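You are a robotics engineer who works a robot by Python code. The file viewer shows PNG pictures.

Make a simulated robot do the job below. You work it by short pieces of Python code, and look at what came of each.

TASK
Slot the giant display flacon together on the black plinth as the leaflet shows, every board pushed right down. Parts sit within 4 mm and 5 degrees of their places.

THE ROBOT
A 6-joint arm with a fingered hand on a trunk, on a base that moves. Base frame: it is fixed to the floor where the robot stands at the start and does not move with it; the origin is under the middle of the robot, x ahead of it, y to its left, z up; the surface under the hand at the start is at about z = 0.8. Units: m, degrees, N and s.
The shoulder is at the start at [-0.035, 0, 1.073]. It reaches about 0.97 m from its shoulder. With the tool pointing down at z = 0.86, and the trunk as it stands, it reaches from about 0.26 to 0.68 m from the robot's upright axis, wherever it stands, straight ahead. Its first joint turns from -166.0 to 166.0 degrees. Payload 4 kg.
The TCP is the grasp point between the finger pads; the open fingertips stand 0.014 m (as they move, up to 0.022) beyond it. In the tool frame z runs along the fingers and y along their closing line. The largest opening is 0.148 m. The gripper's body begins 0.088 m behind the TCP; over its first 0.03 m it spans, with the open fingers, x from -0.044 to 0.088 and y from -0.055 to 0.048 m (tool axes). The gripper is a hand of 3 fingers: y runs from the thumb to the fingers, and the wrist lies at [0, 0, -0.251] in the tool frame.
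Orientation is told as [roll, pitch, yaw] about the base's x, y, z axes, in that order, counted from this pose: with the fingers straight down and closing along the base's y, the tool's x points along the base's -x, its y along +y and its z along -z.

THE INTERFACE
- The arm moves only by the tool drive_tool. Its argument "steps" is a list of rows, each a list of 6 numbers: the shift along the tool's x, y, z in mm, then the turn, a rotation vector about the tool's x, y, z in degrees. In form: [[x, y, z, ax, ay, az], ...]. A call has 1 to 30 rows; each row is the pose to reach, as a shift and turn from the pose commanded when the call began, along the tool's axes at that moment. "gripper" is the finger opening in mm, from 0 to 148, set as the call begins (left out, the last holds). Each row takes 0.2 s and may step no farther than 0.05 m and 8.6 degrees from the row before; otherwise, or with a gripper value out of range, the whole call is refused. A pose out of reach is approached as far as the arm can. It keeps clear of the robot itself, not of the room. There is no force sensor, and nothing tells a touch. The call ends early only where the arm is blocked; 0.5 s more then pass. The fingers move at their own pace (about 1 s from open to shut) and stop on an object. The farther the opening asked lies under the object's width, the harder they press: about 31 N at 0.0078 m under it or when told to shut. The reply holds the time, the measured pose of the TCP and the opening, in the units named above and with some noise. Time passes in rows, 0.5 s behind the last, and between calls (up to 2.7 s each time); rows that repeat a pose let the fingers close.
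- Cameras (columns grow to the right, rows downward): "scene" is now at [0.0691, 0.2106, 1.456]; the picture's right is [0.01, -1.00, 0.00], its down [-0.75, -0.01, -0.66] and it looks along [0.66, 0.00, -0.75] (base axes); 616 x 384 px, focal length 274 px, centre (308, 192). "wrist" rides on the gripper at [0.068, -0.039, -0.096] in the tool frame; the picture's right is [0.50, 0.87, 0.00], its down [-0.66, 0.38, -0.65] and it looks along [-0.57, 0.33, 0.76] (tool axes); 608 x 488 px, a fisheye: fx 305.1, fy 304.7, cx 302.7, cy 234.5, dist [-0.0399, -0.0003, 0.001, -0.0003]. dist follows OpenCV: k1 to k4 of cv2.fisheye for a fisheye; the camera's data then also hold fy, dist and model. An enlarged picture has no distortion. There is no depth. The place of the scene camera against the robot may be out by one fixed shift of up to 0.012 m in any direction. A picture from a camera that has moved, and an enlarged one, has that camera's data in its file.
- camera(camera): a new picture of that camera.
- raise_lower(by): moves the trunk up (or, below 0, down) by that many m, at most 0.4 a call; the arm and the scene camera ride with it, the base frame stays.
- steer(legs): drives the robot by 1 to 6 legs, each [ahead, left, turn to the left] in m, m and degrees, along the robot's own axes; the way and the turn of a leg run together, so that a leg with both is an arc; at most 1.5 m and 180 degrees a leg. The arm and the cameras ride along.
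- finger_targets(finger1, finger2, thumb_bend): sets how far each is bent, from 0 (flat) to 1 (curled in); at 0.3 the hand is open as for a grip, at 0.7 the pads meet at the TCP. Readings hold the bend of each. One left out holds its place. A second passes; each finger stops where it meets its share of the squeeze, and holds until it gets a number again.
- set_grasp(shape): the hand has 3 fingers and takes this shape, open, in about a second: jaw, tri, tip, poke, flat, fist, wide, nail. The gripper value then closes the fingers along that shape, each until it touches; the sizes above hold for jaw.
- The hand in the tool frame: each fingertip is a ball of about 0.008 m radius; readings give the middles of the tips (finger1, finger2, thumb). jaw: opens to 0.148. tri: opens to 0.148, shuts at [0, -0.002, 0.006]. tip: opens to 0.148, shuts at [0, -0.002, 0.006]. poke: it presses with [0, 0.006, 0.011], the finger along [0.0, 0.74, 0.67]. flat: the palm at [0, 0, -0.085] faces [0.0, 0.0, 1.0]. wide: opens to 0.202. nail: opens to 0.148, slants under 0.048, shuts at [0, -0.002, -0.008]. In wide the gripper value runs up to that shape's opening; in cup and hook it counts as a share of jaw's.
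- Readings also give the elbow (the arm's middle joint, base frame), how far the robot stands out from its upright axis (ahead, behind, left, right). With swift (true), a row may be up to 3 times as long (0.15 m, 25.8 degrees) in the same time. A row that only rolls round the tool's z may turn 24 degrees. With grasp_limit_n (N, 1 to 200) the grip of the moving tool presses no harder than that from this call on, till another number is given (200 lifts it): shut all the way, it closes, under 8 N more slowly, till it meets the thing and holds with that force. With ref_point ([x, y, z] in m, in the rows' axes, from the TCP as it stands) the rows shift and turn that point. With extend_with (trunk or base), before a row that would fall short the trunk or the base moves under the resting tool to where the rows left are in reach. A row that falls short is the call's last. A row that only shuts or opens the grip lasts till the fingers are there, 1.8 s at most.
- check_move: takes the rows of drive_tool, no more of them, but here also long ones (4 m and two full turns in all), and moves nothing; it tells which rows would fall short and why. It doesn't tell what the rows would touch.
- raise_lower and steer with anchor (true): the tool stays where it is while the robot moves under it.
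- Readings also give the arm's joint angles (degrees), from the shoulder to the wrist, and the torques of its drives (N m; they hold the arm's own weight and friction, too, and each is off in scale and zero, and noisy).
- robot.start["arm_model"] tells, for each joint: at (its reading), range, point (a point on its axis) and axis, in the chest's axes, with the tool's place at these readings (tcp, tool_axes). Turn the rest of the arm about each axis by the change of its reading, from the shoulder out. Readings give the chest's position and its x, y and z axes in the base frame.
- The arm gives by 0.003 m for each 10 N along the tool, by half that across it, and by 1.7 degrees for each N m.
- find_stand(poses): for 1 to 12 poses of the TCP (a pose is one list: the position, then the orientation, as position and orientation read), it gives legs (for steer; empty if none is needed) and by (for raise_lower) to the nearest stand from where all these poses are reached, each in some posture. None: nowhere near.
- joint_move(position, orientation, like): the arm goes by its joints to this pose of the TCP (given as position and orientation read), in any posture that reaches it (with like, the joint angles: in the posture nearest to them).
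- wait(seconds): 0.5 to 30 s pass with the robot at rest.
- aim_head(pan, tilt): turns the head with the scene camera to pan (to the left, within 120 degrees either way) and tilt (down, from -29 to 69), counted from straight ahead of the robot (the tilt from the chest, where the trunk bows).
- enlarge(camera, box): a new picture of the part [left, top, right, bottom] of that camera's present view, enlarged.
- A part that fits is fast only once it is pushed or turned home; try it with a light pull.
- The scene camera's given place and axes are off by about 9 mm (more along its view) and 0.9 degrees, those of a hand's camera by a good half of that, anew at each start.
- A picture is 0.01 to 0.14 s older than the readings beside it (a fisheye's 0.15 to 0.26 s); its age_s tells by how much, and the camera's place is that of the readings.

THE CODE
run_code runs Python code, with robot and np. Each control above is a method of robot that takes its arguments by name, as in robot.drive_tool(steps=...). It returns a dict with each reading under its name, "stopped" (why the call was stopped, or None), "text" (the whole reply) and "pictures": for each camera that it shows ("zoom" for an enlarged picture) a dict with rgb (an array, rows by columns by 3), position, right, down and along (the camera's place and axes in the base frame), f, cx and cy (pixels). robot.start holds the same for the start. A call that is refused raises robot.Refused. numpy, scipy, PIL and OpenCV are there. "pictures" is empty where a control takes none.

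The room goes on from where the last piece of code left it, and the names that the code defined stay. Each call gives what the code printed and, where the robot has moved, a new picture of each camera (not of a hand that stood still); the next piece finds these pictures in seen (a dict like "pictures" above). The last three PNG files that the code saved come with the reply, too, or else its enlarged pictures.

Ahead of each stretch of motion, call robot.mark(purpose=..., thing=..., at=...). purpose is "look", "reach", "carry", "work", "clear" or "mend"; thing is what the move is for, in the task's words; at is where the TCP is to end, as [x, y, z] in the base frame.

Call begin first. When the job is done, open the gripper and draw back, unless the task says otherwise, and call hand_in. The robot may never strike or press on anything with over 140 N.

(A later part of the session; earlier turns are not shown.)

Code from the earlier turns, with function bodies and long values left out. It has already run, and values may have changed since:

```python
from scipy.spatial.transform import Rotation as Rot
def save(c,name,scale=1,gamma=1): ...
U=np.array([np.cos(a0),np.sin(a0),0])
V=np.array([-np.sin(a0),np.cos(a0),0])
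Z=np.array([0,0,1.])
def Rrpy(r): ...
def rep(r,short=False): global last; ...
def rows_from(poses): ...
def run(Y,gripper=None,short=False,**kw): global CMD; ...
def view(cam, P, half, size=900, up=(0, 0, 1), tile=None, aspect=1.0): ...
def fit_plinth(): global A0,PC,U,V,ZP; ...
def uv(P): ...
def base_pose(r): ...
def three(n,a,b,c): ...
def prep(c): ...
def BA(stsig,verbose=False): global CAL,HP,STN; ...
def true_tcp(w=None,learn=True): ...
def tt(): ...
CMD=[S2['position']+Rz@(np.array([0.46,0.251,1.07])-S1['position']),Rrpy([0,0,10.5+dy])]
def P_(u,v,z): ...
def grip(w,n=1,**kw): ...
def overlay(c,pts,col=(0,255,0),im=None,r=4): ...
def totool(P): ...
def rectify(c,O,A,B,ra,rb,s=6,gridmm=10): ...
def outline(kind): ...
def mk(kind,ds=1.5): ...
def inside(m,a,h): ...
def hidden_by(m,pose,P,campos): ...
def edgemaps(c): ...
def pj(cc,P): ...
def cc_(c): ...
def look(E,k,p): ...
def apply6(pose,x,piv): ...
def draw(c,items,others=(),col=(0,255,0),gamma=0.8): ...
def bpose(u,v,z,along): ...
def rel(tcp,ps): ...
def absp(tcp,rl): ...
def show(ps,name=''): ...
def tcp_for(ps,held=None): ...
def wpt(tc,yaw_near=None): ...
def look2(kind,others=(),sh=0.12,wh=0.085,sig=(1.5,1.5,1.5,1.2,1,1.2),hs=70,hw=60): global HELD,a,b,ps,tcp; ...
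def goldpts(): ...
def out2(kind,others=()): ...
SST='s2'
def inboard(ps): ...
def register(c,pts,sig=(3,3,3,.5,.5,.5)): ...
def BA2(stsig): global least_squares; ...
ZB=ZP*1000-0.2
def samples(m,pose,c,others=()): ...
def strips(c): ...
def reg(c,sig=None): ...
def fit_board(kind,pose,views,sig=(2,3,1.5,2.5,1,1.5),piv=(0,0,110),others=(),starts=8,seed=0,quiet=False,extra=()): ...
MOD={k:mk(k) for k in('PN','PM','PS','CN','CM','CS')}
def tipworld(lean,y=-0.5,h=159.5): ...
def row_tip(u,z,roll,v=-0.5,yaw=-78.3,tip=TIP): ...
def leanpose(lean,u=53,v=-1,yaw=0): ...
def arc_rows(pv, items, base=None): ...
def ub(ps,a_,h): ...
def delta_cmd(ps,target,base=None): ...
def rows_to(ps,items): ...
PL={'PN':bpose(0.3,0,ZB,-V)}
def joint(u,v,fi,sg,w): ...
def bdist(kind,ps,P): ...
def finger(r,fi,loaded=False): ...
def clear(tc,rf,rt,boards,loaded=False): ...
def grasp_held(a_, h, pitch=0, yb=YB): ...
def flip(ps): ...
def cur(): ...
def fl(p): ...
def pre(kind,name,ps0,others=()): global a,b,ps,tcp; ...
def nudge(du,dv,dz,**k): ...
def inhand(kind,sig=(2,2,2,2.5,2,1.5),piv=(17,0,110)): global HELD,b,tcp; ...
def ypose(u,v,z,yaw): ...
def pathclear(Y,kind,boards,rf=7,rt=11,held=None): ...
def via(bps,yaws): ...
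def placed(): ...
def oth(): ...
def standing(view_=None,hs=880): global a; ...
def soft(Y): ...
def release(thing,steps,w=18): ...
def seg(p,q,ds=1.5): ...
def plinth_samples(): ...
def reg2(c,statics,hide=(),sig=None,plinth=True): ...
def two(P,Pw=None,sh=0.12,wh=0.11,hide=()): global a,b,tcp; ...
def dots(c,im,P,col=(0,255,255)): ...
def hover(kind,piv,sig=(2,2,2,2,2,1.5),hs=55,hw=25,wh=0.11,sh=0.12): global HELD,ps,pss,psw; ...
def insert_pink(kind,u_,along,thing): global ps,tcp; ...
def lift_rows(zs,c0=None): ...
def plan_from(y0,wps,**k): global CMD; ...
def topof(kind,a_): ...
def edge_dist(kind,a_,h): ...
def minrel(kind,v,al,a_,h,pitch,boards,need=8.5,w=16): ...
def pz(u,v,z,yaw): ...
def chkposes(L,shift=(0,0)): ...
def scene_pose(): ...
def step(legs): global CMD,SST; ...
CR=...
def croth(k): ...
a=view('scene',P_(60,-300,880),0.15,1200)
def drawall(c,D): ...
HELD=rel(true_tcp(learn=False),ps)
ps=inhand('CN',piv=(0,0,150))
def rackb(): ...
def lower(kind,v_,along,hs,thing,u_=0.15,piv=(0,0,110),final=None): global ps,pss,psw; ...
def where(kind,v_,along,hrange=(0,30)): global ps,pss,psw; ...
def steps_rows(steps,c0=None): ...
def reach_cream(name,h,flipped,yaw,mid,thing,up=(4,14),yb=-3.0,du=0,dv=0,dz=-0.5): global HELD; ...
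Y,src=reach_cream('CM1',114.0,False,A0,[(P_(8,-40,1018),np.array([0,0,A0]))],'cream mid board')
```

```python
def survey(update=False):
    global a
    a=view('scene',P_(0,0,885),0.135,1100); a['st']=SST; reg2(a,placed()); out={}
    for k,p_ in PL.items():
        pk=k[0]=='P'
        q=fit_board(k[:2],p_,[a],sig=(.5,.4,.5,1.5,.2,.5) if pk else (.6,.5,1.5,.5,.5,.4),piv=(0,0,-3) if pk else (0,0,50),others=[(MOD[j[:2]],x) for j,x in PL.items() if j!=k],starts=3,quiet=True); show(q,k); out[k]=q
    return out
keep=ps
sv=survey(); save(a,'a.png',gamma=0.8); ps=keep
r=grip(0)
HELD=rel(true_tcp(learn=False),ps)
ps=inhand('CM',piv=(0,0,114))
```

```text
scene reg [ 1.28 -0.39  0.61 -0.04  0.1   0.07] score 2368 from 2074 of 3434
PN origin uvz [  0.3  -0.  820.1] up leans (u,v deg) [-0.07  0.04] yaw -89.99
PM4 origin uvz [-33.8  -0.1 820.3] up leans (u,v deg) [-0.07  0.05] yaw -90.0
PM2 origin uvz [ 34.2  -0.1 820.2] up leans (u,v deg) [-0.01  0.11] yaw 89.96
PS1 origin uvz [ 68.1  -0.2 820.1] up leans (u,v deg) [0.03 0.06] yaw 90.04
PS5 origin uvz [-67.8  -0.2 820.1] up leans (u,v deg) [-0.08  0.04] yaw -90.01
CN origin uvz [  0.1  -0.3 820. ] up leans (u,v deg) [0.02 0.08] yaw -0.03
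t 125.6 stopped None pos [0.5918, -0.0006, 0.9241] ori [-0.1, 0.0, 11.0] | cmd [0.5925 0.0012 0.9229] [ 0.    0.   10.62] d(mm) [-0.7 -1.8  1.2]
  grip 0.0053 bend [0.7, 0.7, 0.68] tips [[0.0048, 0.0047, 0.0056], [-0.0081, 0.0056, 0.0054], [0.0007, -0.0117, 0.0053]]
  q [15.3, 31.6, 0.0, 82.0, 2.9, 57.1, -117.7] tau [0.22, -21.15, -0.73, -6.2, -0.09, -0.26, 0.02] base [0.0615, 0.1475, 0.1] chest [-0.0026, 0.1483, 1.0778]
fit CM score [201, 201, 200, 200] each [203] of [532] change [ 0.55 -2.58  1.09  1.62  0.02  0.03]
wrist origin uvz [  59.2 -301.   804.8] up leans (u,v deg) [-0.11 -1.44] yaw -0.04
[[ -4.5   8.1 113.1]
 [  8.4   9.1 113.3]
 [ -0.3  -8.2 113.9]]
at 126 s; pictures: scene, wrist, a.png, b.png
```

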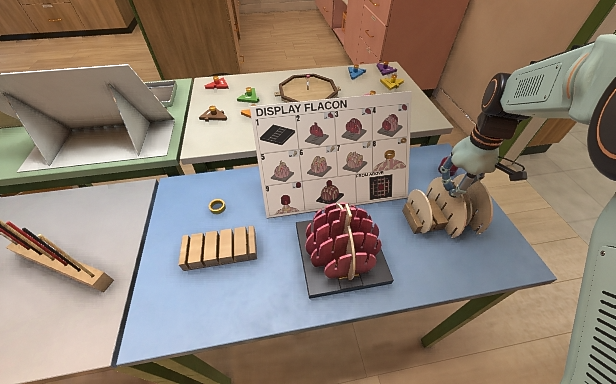

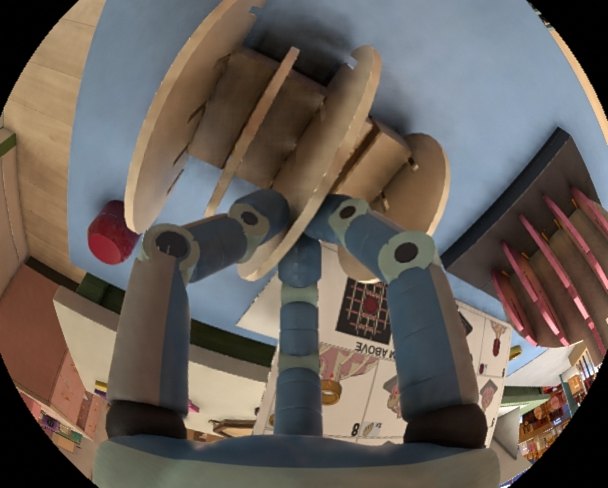

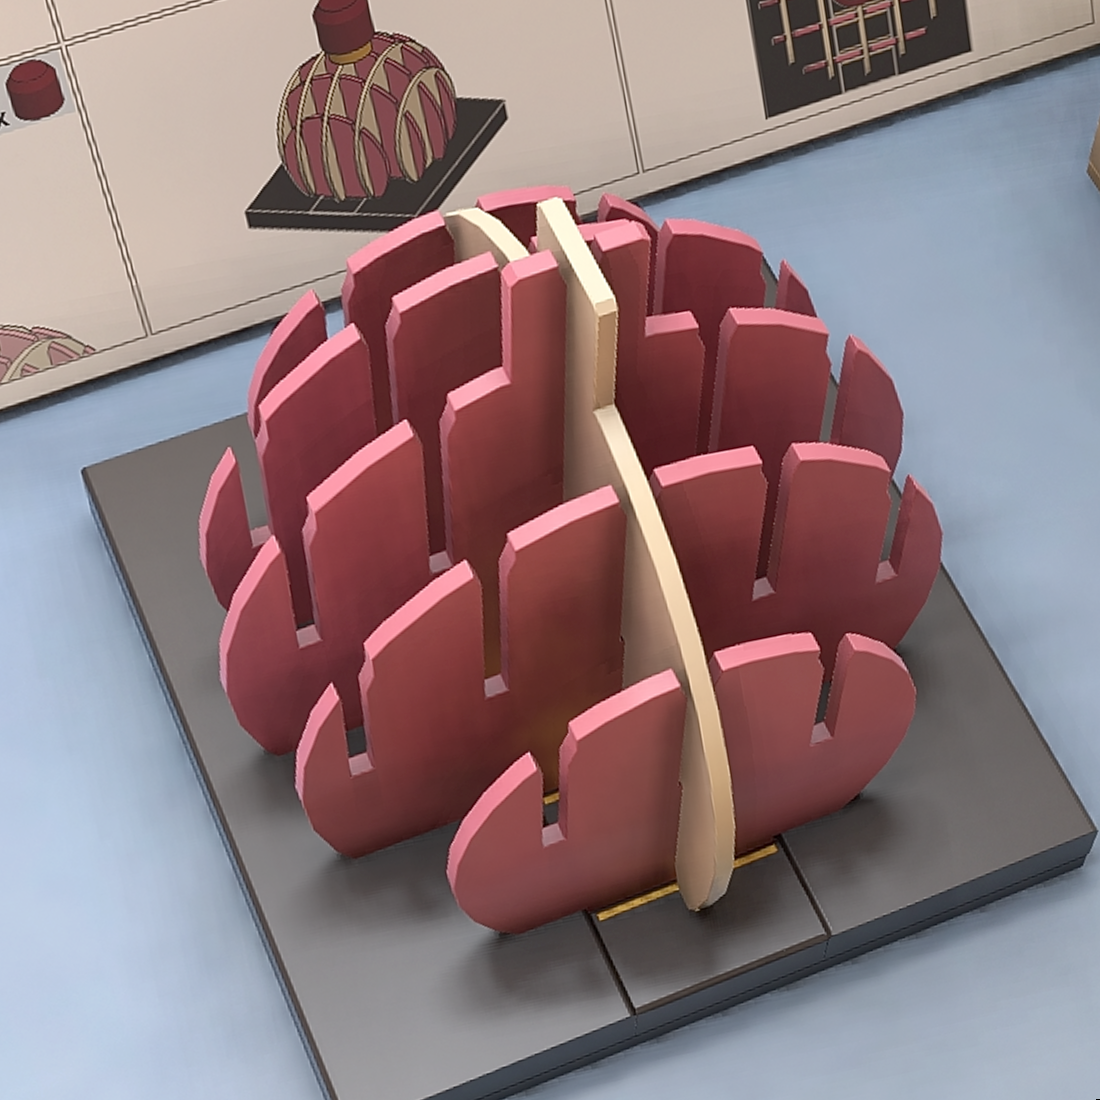

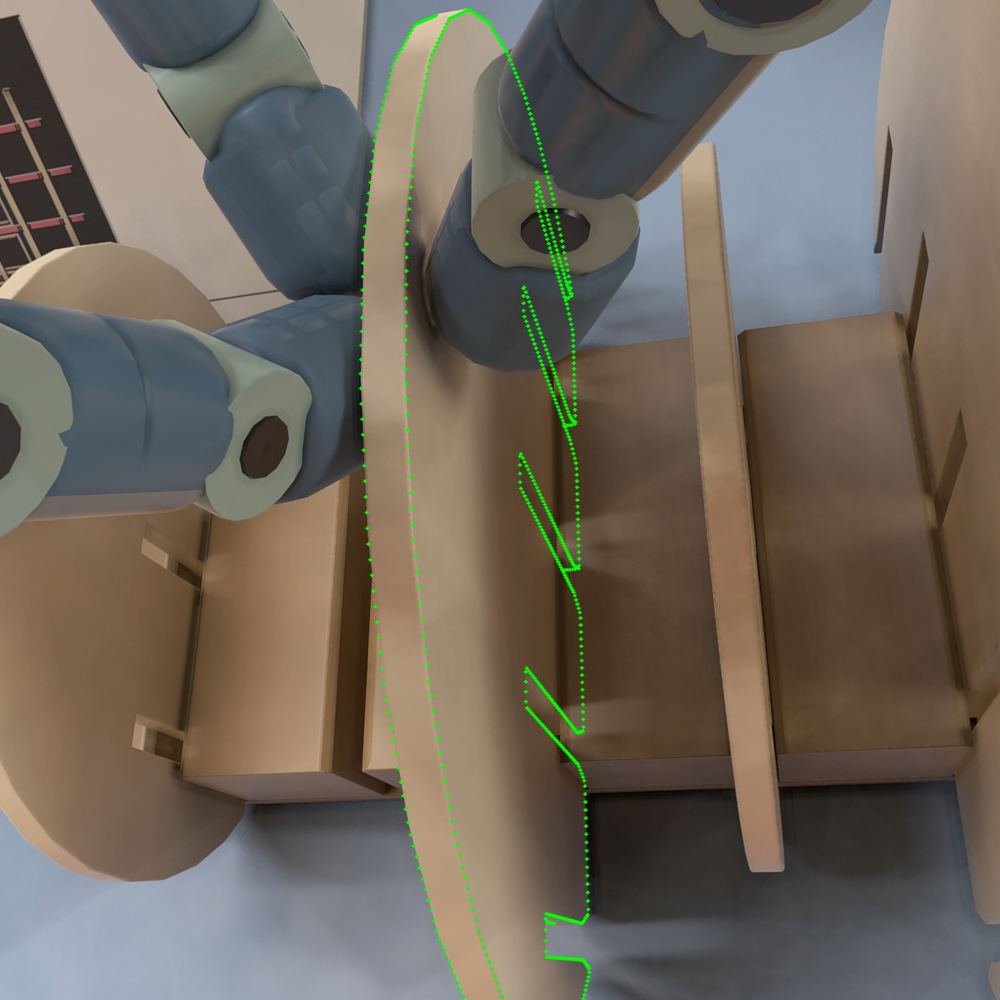

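```python
def nominal_held(h):
    # upright version of the measured hold, pivoting at the pinch point
    o,R=HELD; pin=o+R@np.array([0,0,h/1000]); Rb=np.diag([-1.,1,-1]); return (pin-Rb@np.array([0,0,h/1000]),Rb)
src=CR.pop('CM1'); HELD_N=nominal_held(114); print(np.round(HELD_N[0]*1000,1))
Y0=lift_rows([0.3,1,5,16,34,56])
wp=[wpt(tcp_for(p_,HELD_N)) for p_ in (bpose(60,-298,925,U),bpose(6,-62,968,U),bpose(0,-33,956,U))]
Y=np.vstack([Y0,soft(plan_from(Y0[-1],wp,blend=0.05,ease=False))])
pathclear(Y,'CM',placed()+rackb())
robot.mark(purpose='carry',thing='cream mid board',at=fl(Y[-1][:3]))
r=run(Y); rep(robot.wait(seconds=0.5),True)
hover('CM',(0,0,114),hs=0,hw=10,wh=0.12,sh=0.16)
```

```text
[  0.4  -3.5 118.9]
clearance board/hand/lowest z: [(32, 21, 804), (32, 21, 804), (32, 22, 806), (32, 26, 812), (32, 35, 824), (32, 52, 843), (33, 75, 869), (41, 105, 904), (31, 132, 927), (31, 138, 936), (47, 148, 943), (72, 139, 949), (49, 117, 956), (30, 98, 961), (15, 82, 958), (9, 78, 956)]
t 129.3 stopped None pos [0.4844, 0.2514, 1.0768] ori [-0.2, 0.0, 10.9] | cmd [0.484  0.2536 1.0749] [ 0.    0.   10.62] d(mm) [ 0.4 -2.2  1.9]
  grip 0.0047 bend [0.71, 0.71, 0.68] tips [[0.0043, 0.0043, 0.0051], [-0.0049, 0.0048, 0.0036], [0.0002, -0.0098, 0.0051]]
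  q [-14.4, 5.8, 0.0, 97.3, -2.8, 67.6, -85.7] tau [-1.16, -13.74, -0.77, -6.91, 0.03, -0.14, 0.0] base [0.0615, 0.1475, 0.1] chest [-0.0026, 0.1482, 1.0778]
t 129.8 stopped None pos [0.4841, 0.2516, 1.0765] ori [-0.1, 0.0, 11.0] | cmd [0.484  0.2536 1.0749] [ 0.    0.   10.62] d(mm) [ 0.1 -2.   1.6]
expected origin uvz [ -0.8 -32.3 957.7] up leans (u,v deg) [-0.11 -1.49] yaw -0.02
scene reg [ 1.21 -0.21  0.66 -0.05  0.1   0.07] score 2070 from 1941 of 2998
wrist reg [ 0.92 -0.03 -1.85  0.2   0.07  0.06] score 1482 from 1174 of 2536
fit CM score [311, 311, 310, 310] each [312] of [558] change [ 0.97  1.5  -0.74 -1.05 -0.21 -0.58]
wrist origin uvz [  0.6 -32.8 957. ] up leans (u,v deg) [-0.32 -0.44] yaw -0.59
fit CM score [444, 444, 444, 444] each [444] of [674] change [ 0.46 -0.21  0.1  -0.16 -0.05  0.09]
scene origin uvz [  1.1 -33.2 957.1] up leans (u,v deg) [-0.37 -0.28] yaw -0.5
mean origin uvz [  0.8 -33.  957. ] up leans (u,v deg) [-0.34 -0.36] yaw -0.55
tips in board [[-4.2, 6.4, 112.8], [5.0, 7.1, 114.2], [0.1, -7.6, 112.8]] tcp seen minus cmd [-0.2 -2.   0. ]
at 130 s; pictures: scene, wrist, a.png, b.png
```

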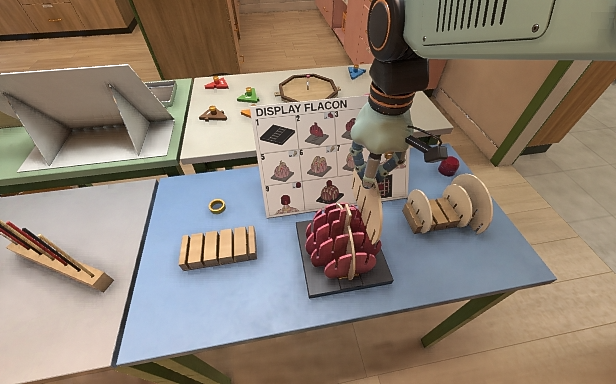

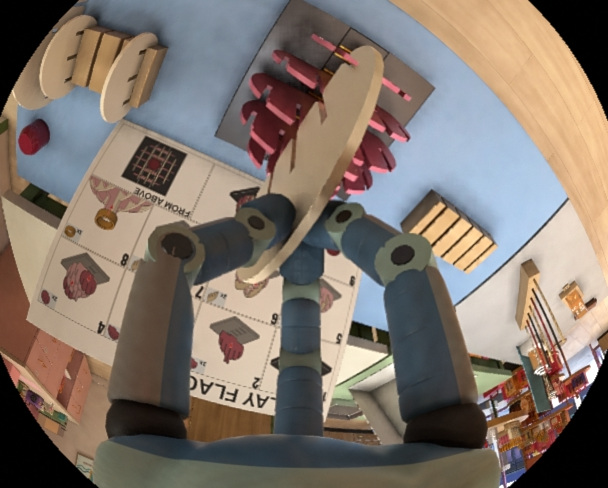

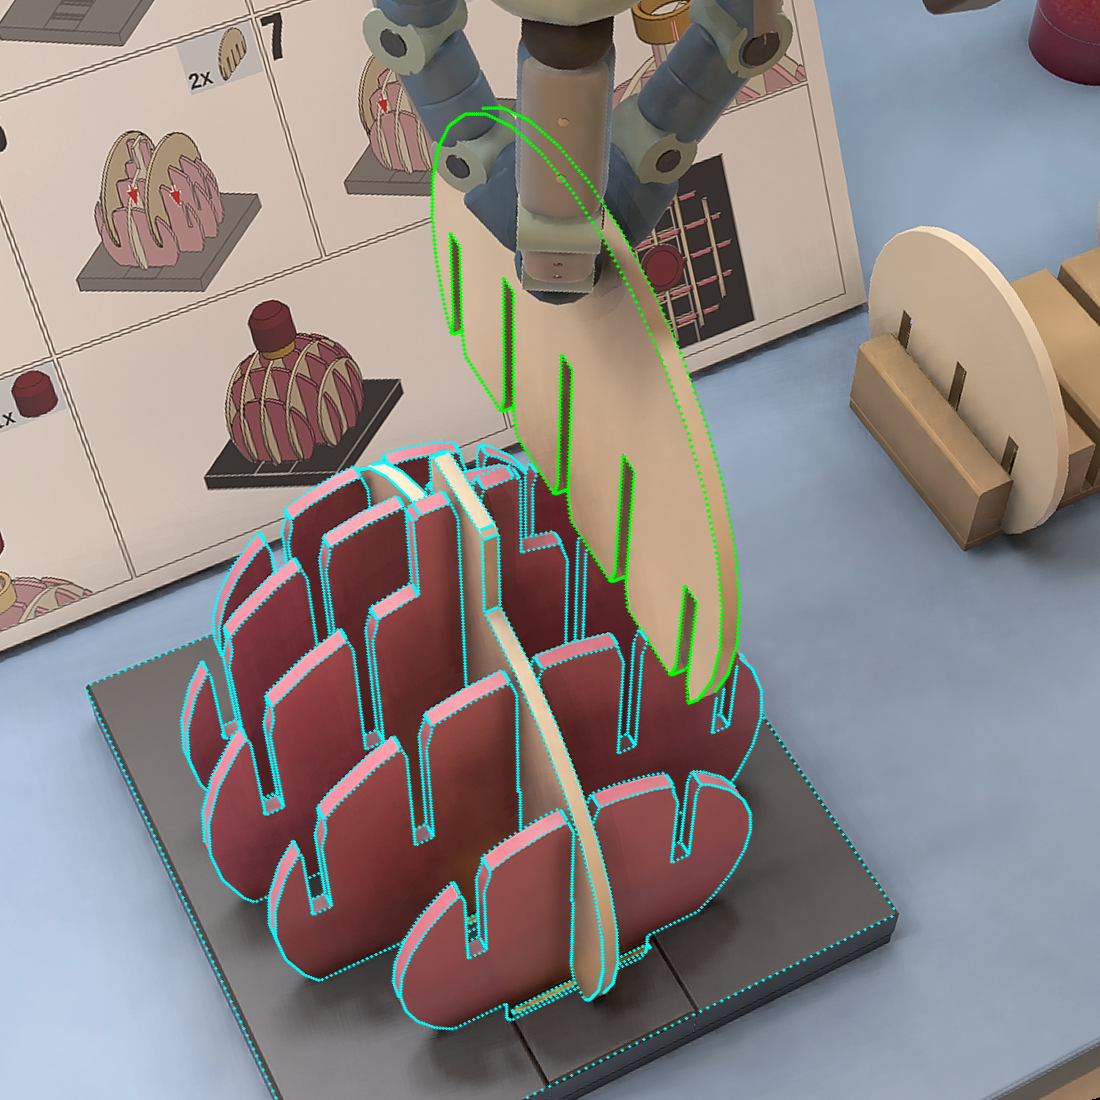

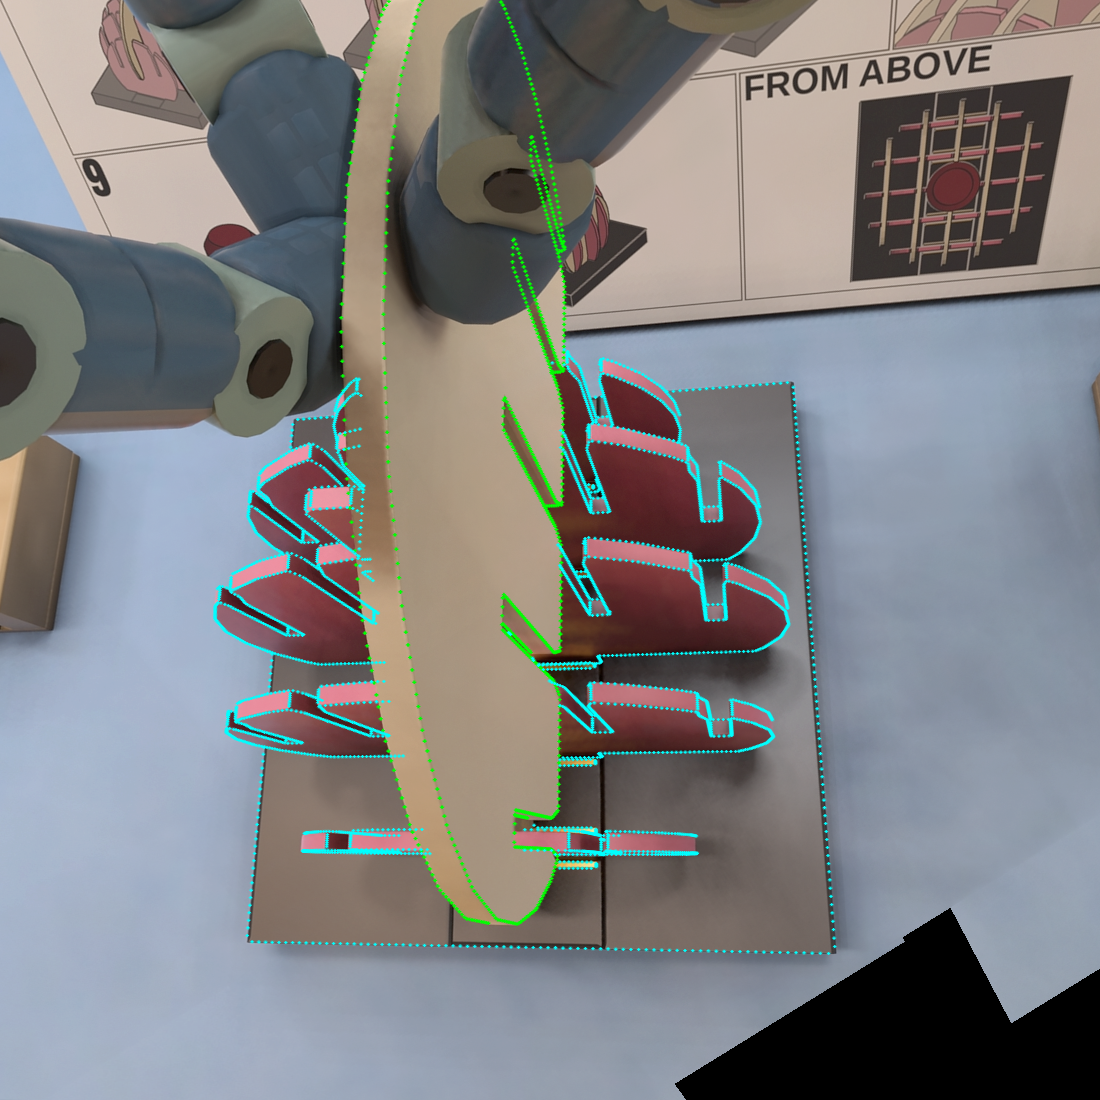

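```python
r=lower('CM',-34.1,U,(135,131,126,121,115,108,98,86,75,67,61,56,51,46,41,36,31,26,23.5),'cream mid board',piv=(0,0,114))
```

```text
clearance board/hand/lowest z: [(9, 76, 955), (5, 72, 951), (2, 66, 946), (1, 62, 941), (0, 56, 935), (-1, 49, 928), (-2, 39, 918), (-2, 28, 906), (-2, 18, 895), (-2, 11, 887), (-2, 7, 881), (-2, 4, 876), (-2, 2, 871), (-2, 2, 866), (-2, 2, 861), (-2, 2, 856), (-2, 2, 851), (-2, 2, 846), (-2, 2, 844)]
t 134.0 stopped None pos [0.4831, 0.251, 0.9627] ori [-0.4, 0.4, 11.4] | cmd [0.4841 0.2533 0.9615] [-0.36  0.34 11.17] d(mm) [-1.  -2.3  1.2]
  grip 0.0047 bend [0.71, 0.71, 0.68] tips [[0.0043, 0.0043, 0.0051], [-0.0049, 0.0048, 0.0036], [0.0002, -0.0098, 0.0051]]
  q [-13.9, 13.1, 0.0, 106.9, -3.4, 51.0, -85.5] tau [-1.71, -15.54, -0.73, -4.86, -0.04, -0.24, 0.01] base [0.0615, 0.1475, 0.1] chest [-0.0026, 0.1482, 1.0778]
expected origin uvz [ -0.5 -34.  845.5] up leans (u,v deg) [ 0.04 -0.03] yaw -0.34
scene reg [ 1.3  -0.31  0.7  -0.04  0.1   0.07] score 1955 from 1811 of 3025
wrist reg [ 0.3  -0.1  -0.22  0.17  0.02  0.12] score 1100 from 934 of 2288
fit CM score [201, 201, 201, 201] each [202] of [295] change [-0.11  0.05  0.44  0.16 -0.37  0.24]
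wrist origin uvz [  0.1 -33.7 845.9] up leans (u,v deg) [-0.33 -0.19] yaw -0.1
fit CM score [162, 162, 162, 162] each [163] of [280] change [-0.32  0.12 -0.33 -0.36 -0.14 -0.04]
scene origin uvz [ -0.1 -33.9 845.6] up leans (u,v deg) [-0.47  0.17] yaw -0.14
mean origin uvz [  0.  -33.8 845.7] up leans (u,v deg) [-0.4  -0.01] yaw -0.12
tips in board [[-3.9, 6.7, 112.3], [5.3, 7.3, 113.6], [0.4, -7.4, 112.3]] tcp seen minus cmd [-0.4 -1.8  1.7]
at 134 s; pictures: scene, wrist, a.png, b.png
```

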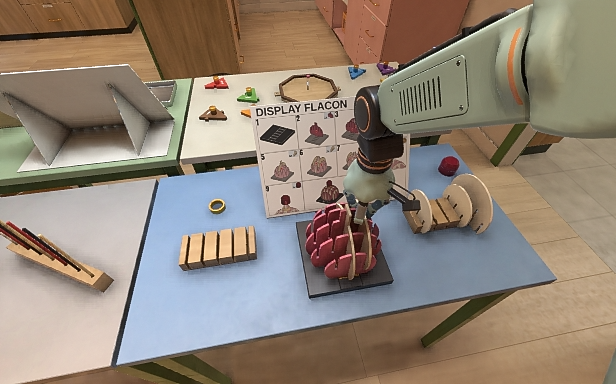

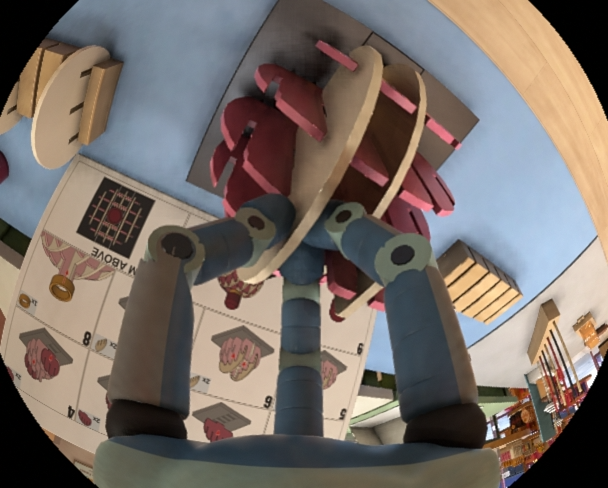

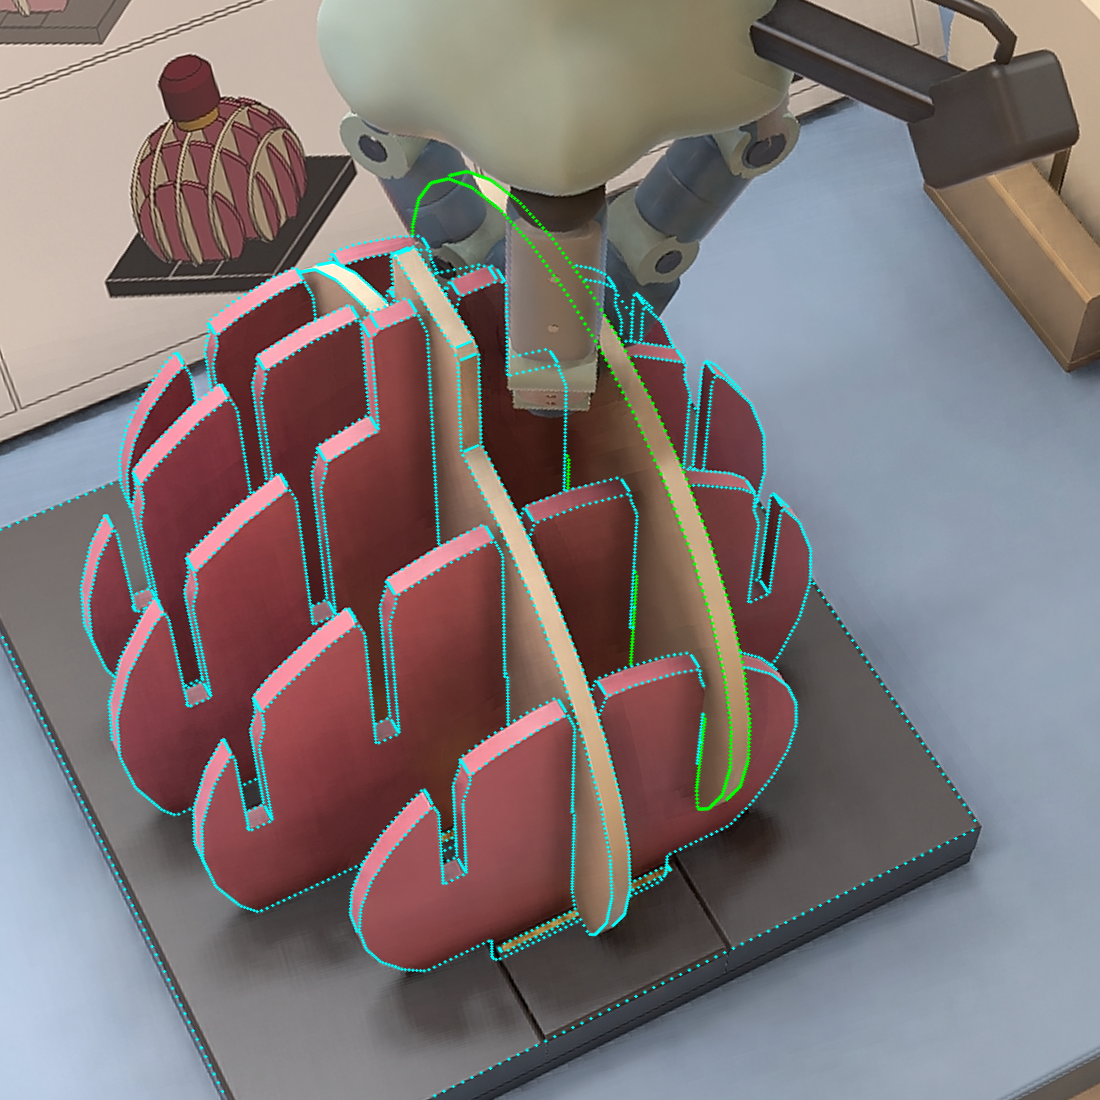

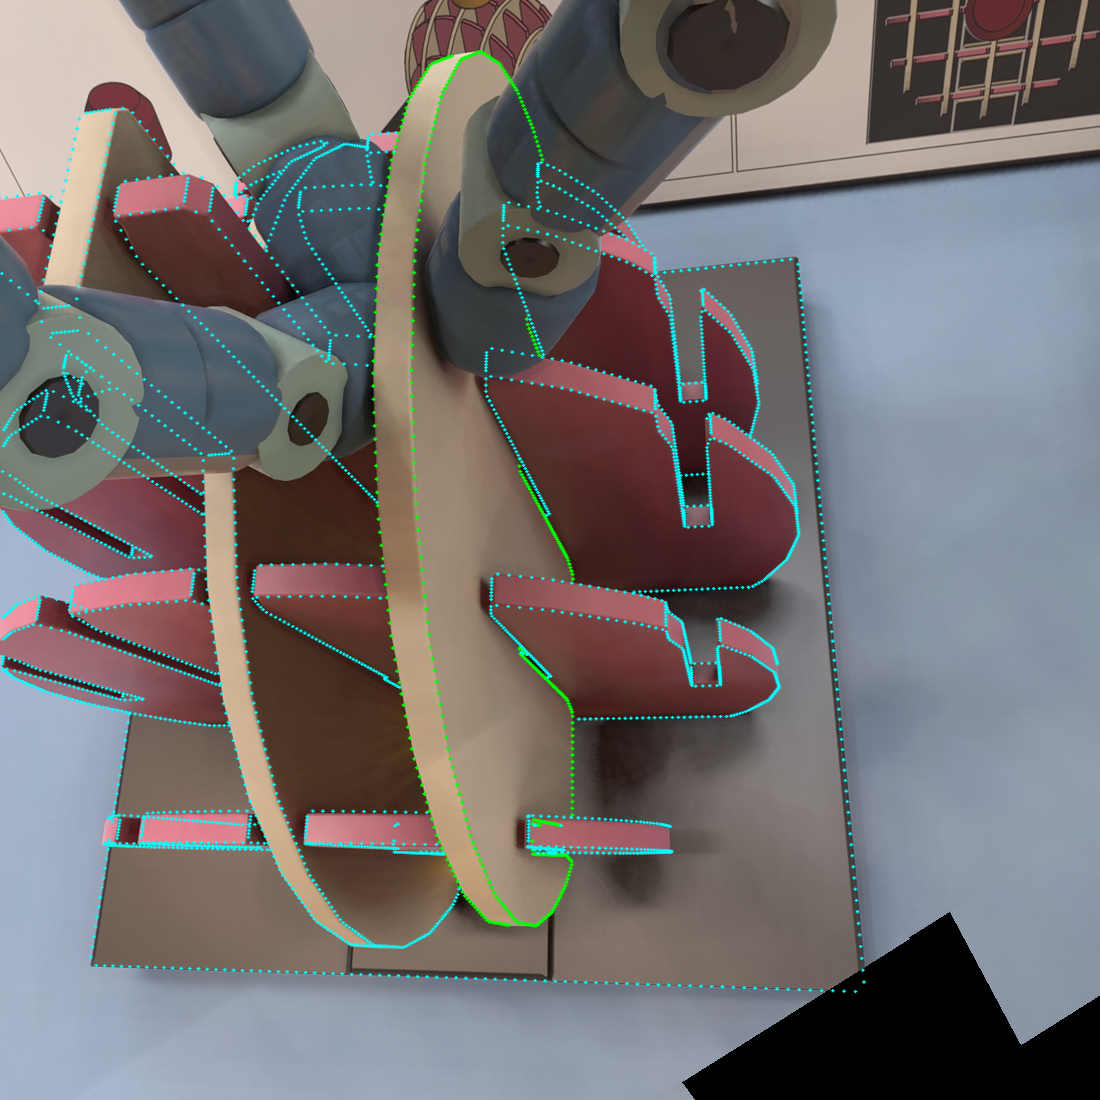

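```python
robot.mark(purpose='work',thing='cream mid board',at=fl(CMD[0]))
r=run(lift_rows([0.6,0.6]),gripper=22)
where('CM',-34.1,U,(0,28))
```

```text
t 135.1 stopped None pos [0.4831, 0.2511, 0.9628] ori [-0.4, 0.4, 11.4] | cmd [0.4841 0.2533 0.9621] [-0.36  0.34 11.17] d(mm) [-1.  -2.2  0.7]
  grip 0.0236 bend [0.64, 0.65, 0.63] tips [[0.0172, 0.0106, 0.0056], [-0.0159, 0.0088, 0.0044], [-0.0005, -0.0186, 0.0063]]
  q [-13.9, 13.1, 0.0, 106.9, -3.4, 51.0, -85.5] tau [-1.64, -15.82, -1.18, -5.26, -0.02, -0.21, 0.04] base [0.0615, 0.1475, 0.1] chest [-0.0026, 0.1482, 1.0778]
scene reg [ 1.16 -0.04  0.98 -0.02  0.1  -0.  ] score 1875 from 1644 of 3079
wrist reg [-0.42  0.49 -1.77  0.12 -0.04 -0.21] score 1117 from 726 of 2392
height scan [(np.float64(0.0), np.float64(0.96)), (np.float64(1.0), np.float64(0.96)), (np.float64(2.0), np.float64(0.7)), (np.float64(3.0), np.float64(0.55)), (np.float64(4.0), np.float64(0.46))]
fit CM score [182, 182, 182, 182] each [183] of [235] change [ 0.38  0.38 -0.19  0.11 -0.18 -0.14]
wrist origin uvz [  0.8 -33.6 820. ] up leans (u,v deg) [-0.18 -0.11] yaw -0.14
fit CM score [142, 142, 142, 142] each [142] of [249] change [ 0.38  0.04  0.44 -0.04  0.01 -0.02]
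scene origin uvz [  0.6 -34.1 820.6] up leans (u,v deg) [0.01 0.04] yaw -0.02
at 135 s; pictures: scene, wrist, a.png, b.png
```

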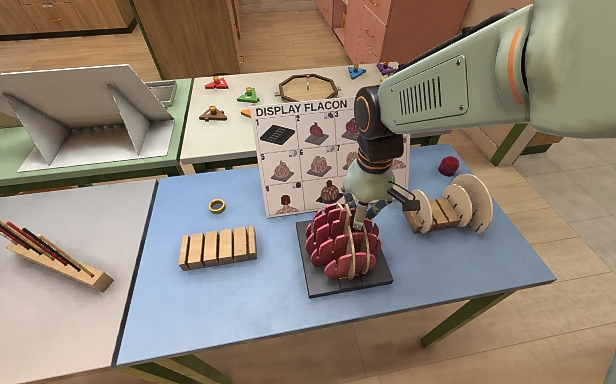

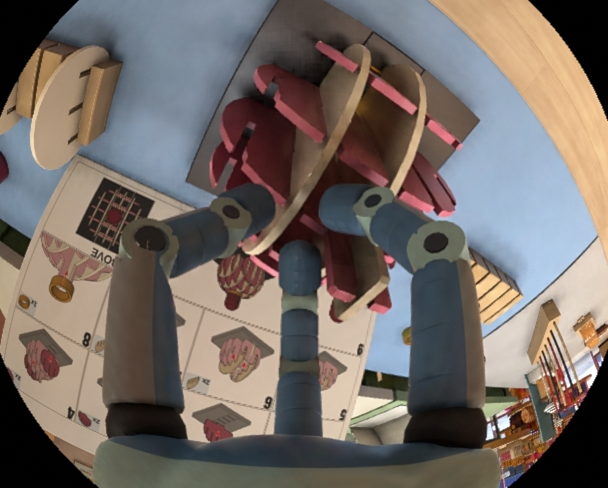

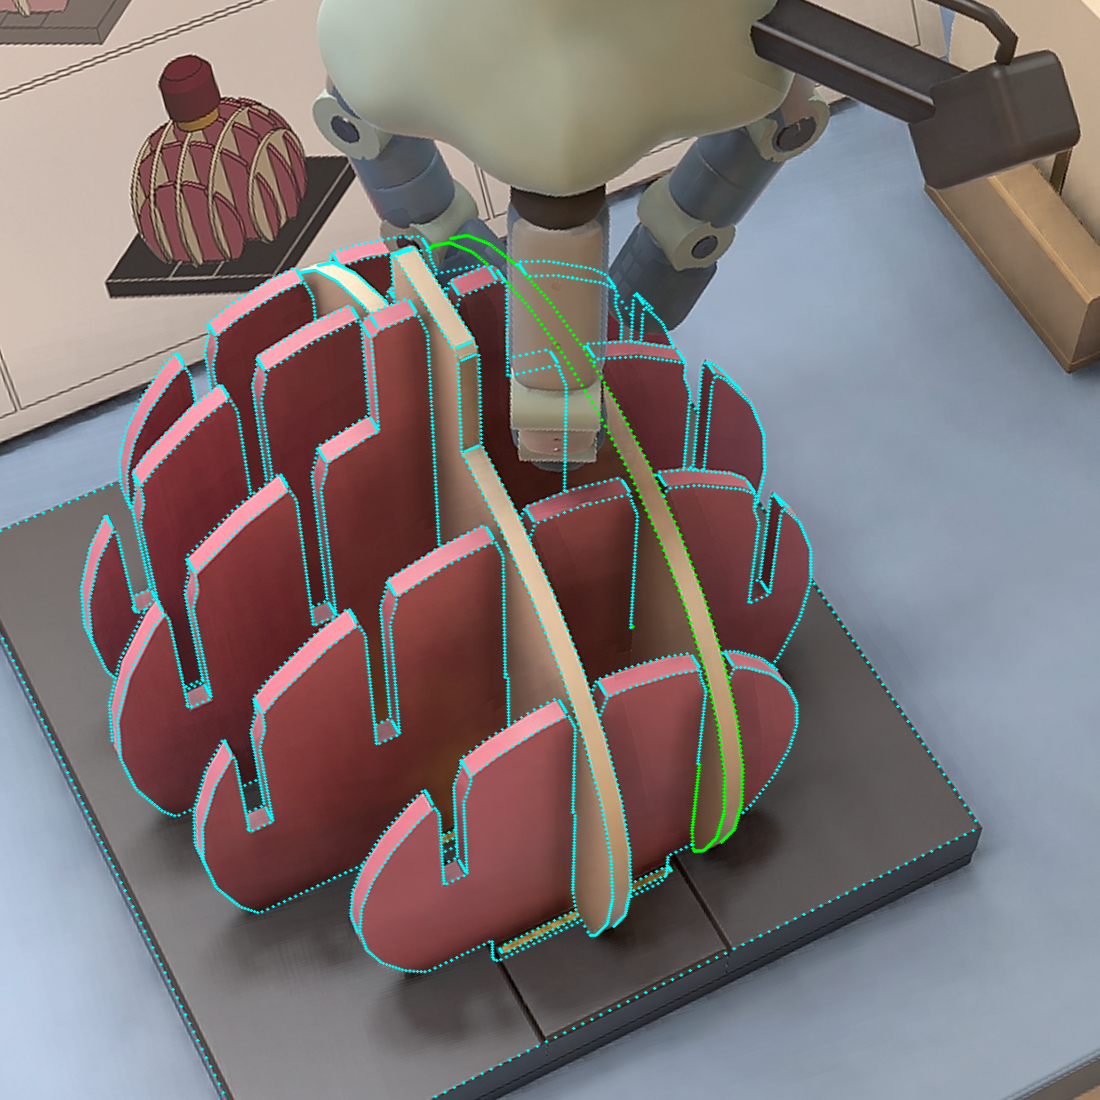

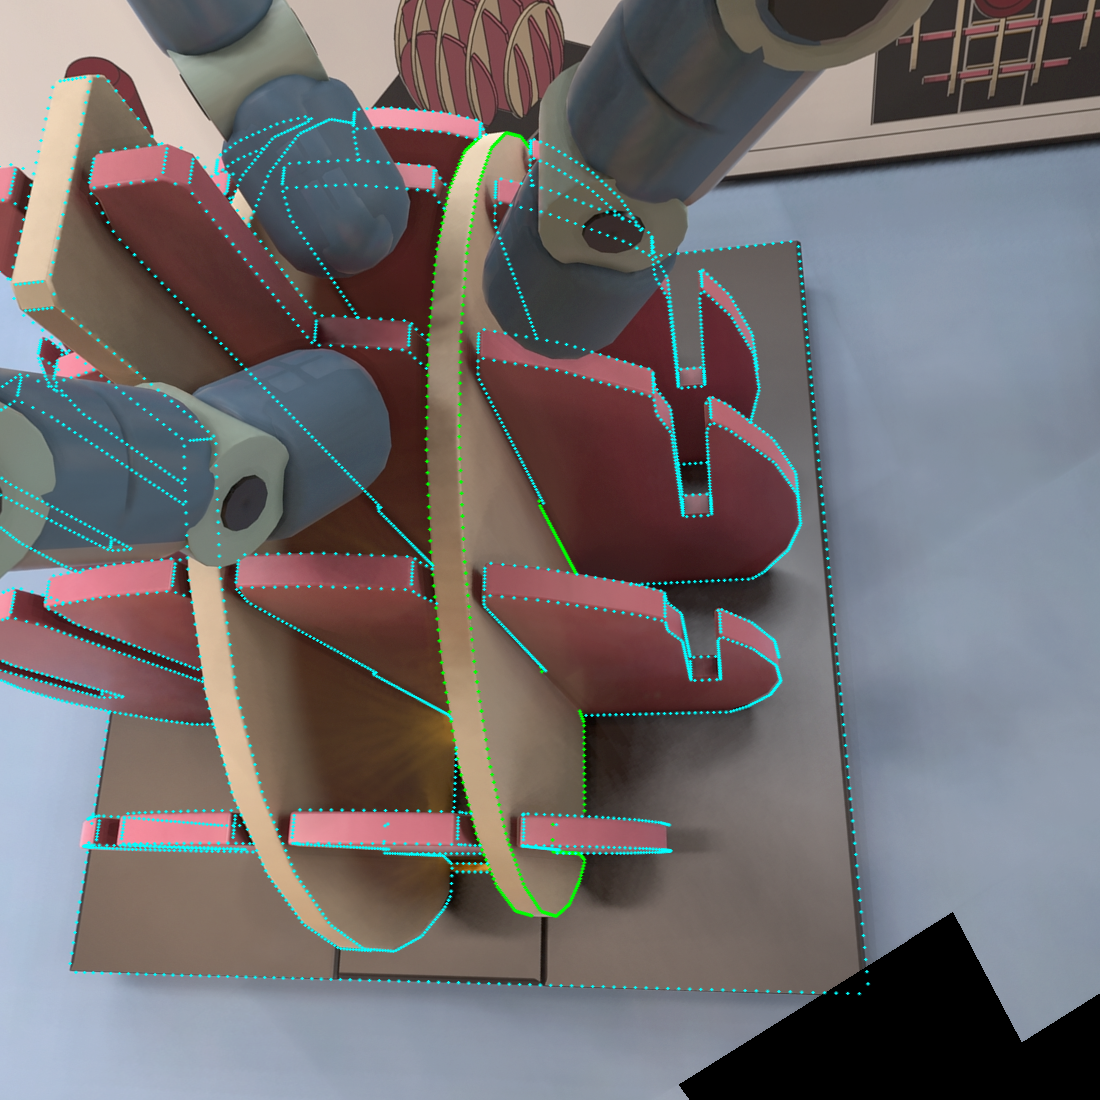

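```python
PL['CMR']=bpose(0.3,-34.05,ZB,U)
print(uv(CMD[0]))
Y=steps_rows([(0,-7,0),(0,-12,-2.5),(0,-12,-6.5),(0,-12,-9.5)]); pathclear(Y,None,placed(),19,19)
robot.mark(purpose='work',thing='cream mid board',at=fl(Y[-1][:3]))
r=run(Y)
```

```text
[  0.4 -29.8 962.1]
clearance board/hand/lowest z: [(0, 6, 0), (0, 3, 0), (0, -1, 0), (0, -4, 0)]
t 136.4 stopped None pos [0.4856, 0.2397, 0.9585] ori [-0.2, 0.2, 11.3] | cmd [0.4863 0.2415 0.9526] [-0.36  0.34 11.17] d(mm) [-0.7 -1.8  5.9]
  grip 0.0237 bend [0.64, 0.65, 0.64] tips [[0.0159, 0.0091, 0.0061], [-0.0159, 0.0079, 0.005], [-0.0005, -0.0186, 0.0063]]
  q [-12.2, 13.4, 0.0, 107.4, -2.8, 50.1, -87.5] tau [-0.56, -10.27, -0.37, -2.14, -0.18, -0.44, 0.03] base [0.0615, 0.1475, 0.1] chest [-0.0028, 0.1486, 1.0777]
at 136 s; pictures: scene, wrist
```

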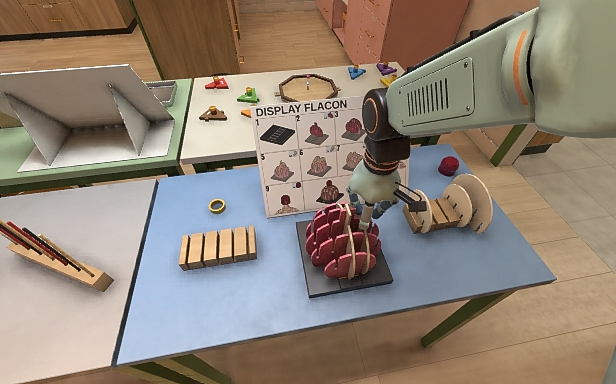

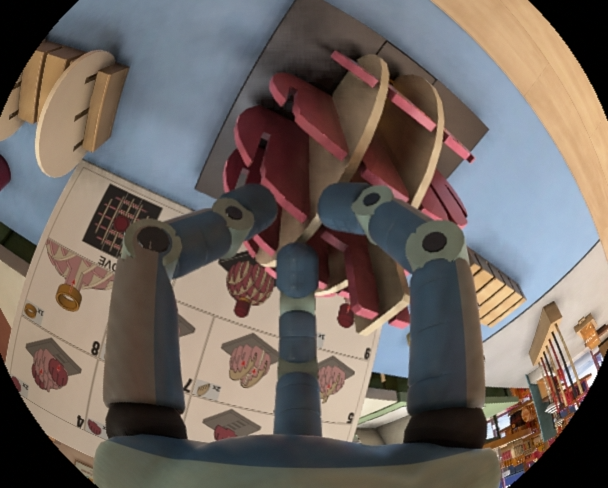

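```python
Y,src=reach_cream('CM2',114.5,True,A0-180,[(P_(4,-85,985),np.array([0,0,A0-8])),(P_(52,-340,985),np.array([0,0,A0-168]))],'cream mid board',up=(4,12),yb=-1.5)
print(robot.check_move(steps=rows_from([(y[:3],Rrpy(y[3:])) for y in Y[:30]]))['text'])
print(np.round([np.r_[uv(y[:3]),y[5]] for y in Y],0))
```

```text
clearance board/hand/lowest z: [(0, 1, 0), (0, 5, 0), (0, 13, 0), (0, 24, 0), (0, 39, 0), (0, 46, 0), (0, 52, 0), (0, 59, 0), (0, 66, 0), (0, 75, 0), (0, 74, 0), (0, 70, 0), (0, 69, 0), (0, 69, 0), (0, 70, 0), (0, 68, 0), (0, 68, 0), (0, 68, 0), (0, 71, 0), (0, 66, 0), (0, 59, 0), (0, 54, 0), (0, 49, 0), (0, 44, 0), (0, 35, 0), (0, 10, 0), (0, 5, 0), (0, 5, 0)]
28 rows; target [  60.4 -374.1  923.4]
would fall short: row 26, 27, 28 (row 26: joint 6 at its end (1 is at the shoulder); short by 0.013 m and 130.0 degrees; another posture of the arm reaches the last pose; with extend_with the robot looks for a place from which the rows are in reach)
fingertips at the last pose, as now bent (base frame): [[0.623, -0.081, 0.919], [0.592, -0.086, 0.92], [0.602, -0.056, 0.919]]
[[   0.  -42.  957.   11.]
 [   0.  -42.  965.   11.]
 [   2.  -62.  974.    7.]
 [   5.  -86.  982.   -1.]
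 [   7. -102.  984.   -8.]
 [  10. -115.  985.  -16.]
 [  12. -128.  985.  -24.]
 [  14. -140.  985.  -32.]
 [  17. -152.  985.  -40.]
 [  19. -165.  985.  -48.]
 [  21. -177.  985.  -55.]
 [  24. -190.  985.  -63.]
 [  26. -202.  985.  -71.]
 [  28. -215.  985.  -79.]
 [  31. -227.  985.  -87.]
 [  33. -240.  985.  -94.]
 [  36. -252.  985. -102.]
 [  38. -265.  985. -110.]
 [  40. -277.  985. -118.]
 [  42. -290.  985. -126.]
 [  45. -302.  985. -134.]
 [  47. -315.  985. -141.]
 [  50. -328.  984. -149.]
 [  53. -342.  982. -157.]
 [  57. -361.  975. -165.]
 [  60. -374.  942. -169.]
 [  60. -374.  929. -169.]
 [  60. -374.  923. -169.]]
at 136 s; pictures: scene, wrist
```

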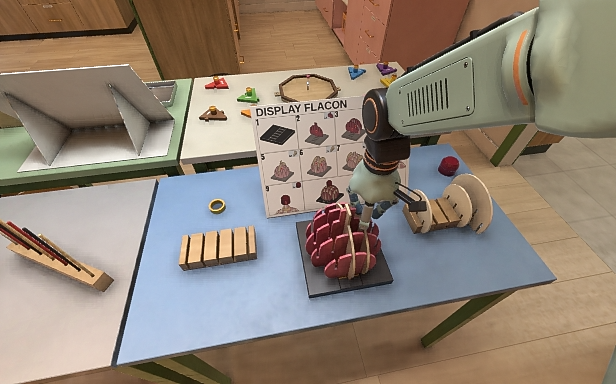

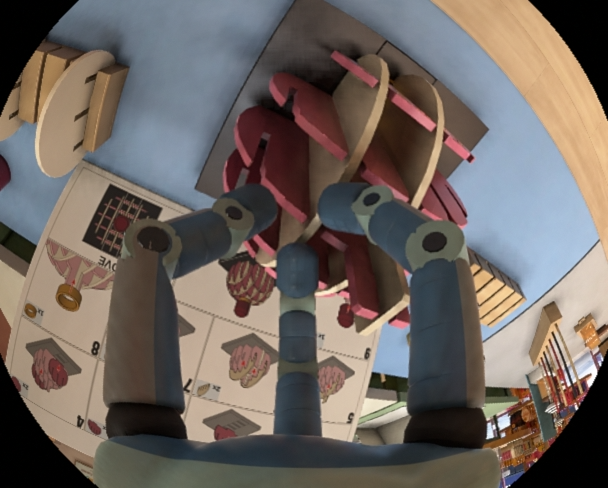

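```python
def rows_from(poses):
    p0,Rr=CMD; out=[]; prev=np.zeros(3)
    for p,R in poses:
        rv=Rot.from_matrix(Rr.T@R).as_rotvec(degrees=True); n=np.linalg.norm(rv)
        if n>90:
            alt=rv*(1-360/n)
            if np.linalg.norm(alt-prev)<np.linalg.norm(rv-prev): rv=alt
        prev=rv; out.append(list(map(float,np.r_[Rr.T@(p-p0)*1000,rv])))
    return out
t=robot.check_move(steps=rows_from([(y[:3],Rrpy(y[3:])) for y in Y[:30]]))['text']; print(t)
if t.startswith('every row'):
    robot.mark(purpose='reach',thing='cream mid board',at=fl(Y[-1][:3]))
    r=run(Y,gripper=44)
    pre('CM','CM2',src,croth('CM2'))
```

```text
every row is in reach
fingertips at the last pose, as now bent (base frame): [[0.623, -0.081, 0.919], [0.592, -0.086, 0.92], [0.602, -0.056, 0.919]]
t 142.5 stopped None pos [0.6052, -0.0752, 0.9244] ori [-0.2, 0.1, -169.1] | cmd [ 0.6066 -0.074   0.9234] [   0.      0.   -169.38] d(mm) [-1.4 -1.2  1. ]
  grip 0.0455 bend [0.58, 0.58, 0.58] tips [[0.0257, 0.015, 0.0057], [-0.0258, 0.0152, 0.0056], [-0.0007, -0.0304, 0.0055]]
  q [21.9, 37.3, 0.0, 71.6, 4.2, 62.1, 55.4] tau [0.38, -23.27, -0.52, -5.38, -0.07, -0.36, -0.05] base [0.0615, 0.1475, 0.1] chest [-0.0029, 0.1485, 1.077]
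fit CM score [326, 326, 326, 326] each [328] of [561] change [ 1.39  0.26  0.94 -0.01 -0.24  0.13]
wrist origin uvz [  58.7 -372.8  805. ] up leans (u,v deg) [ 0.24 -0.01] yaw -179.87
[[-25.2  16.6 113.8]
 [ 26.3  17.  113.7]
 [  1.4 -28.7 113.9]]
fit CM score [296, 296, 296, 296] each [297] of [467] change [-0.22  0.12  0.33  0.21  0.04  0.11]
scene origin uvz [  60.7 -373.   804.4] up leans (u,v deg) [-0.04  0.21] yaw -179.89
at 142 s; pictures: scene, wrist, a.png, b.png
```

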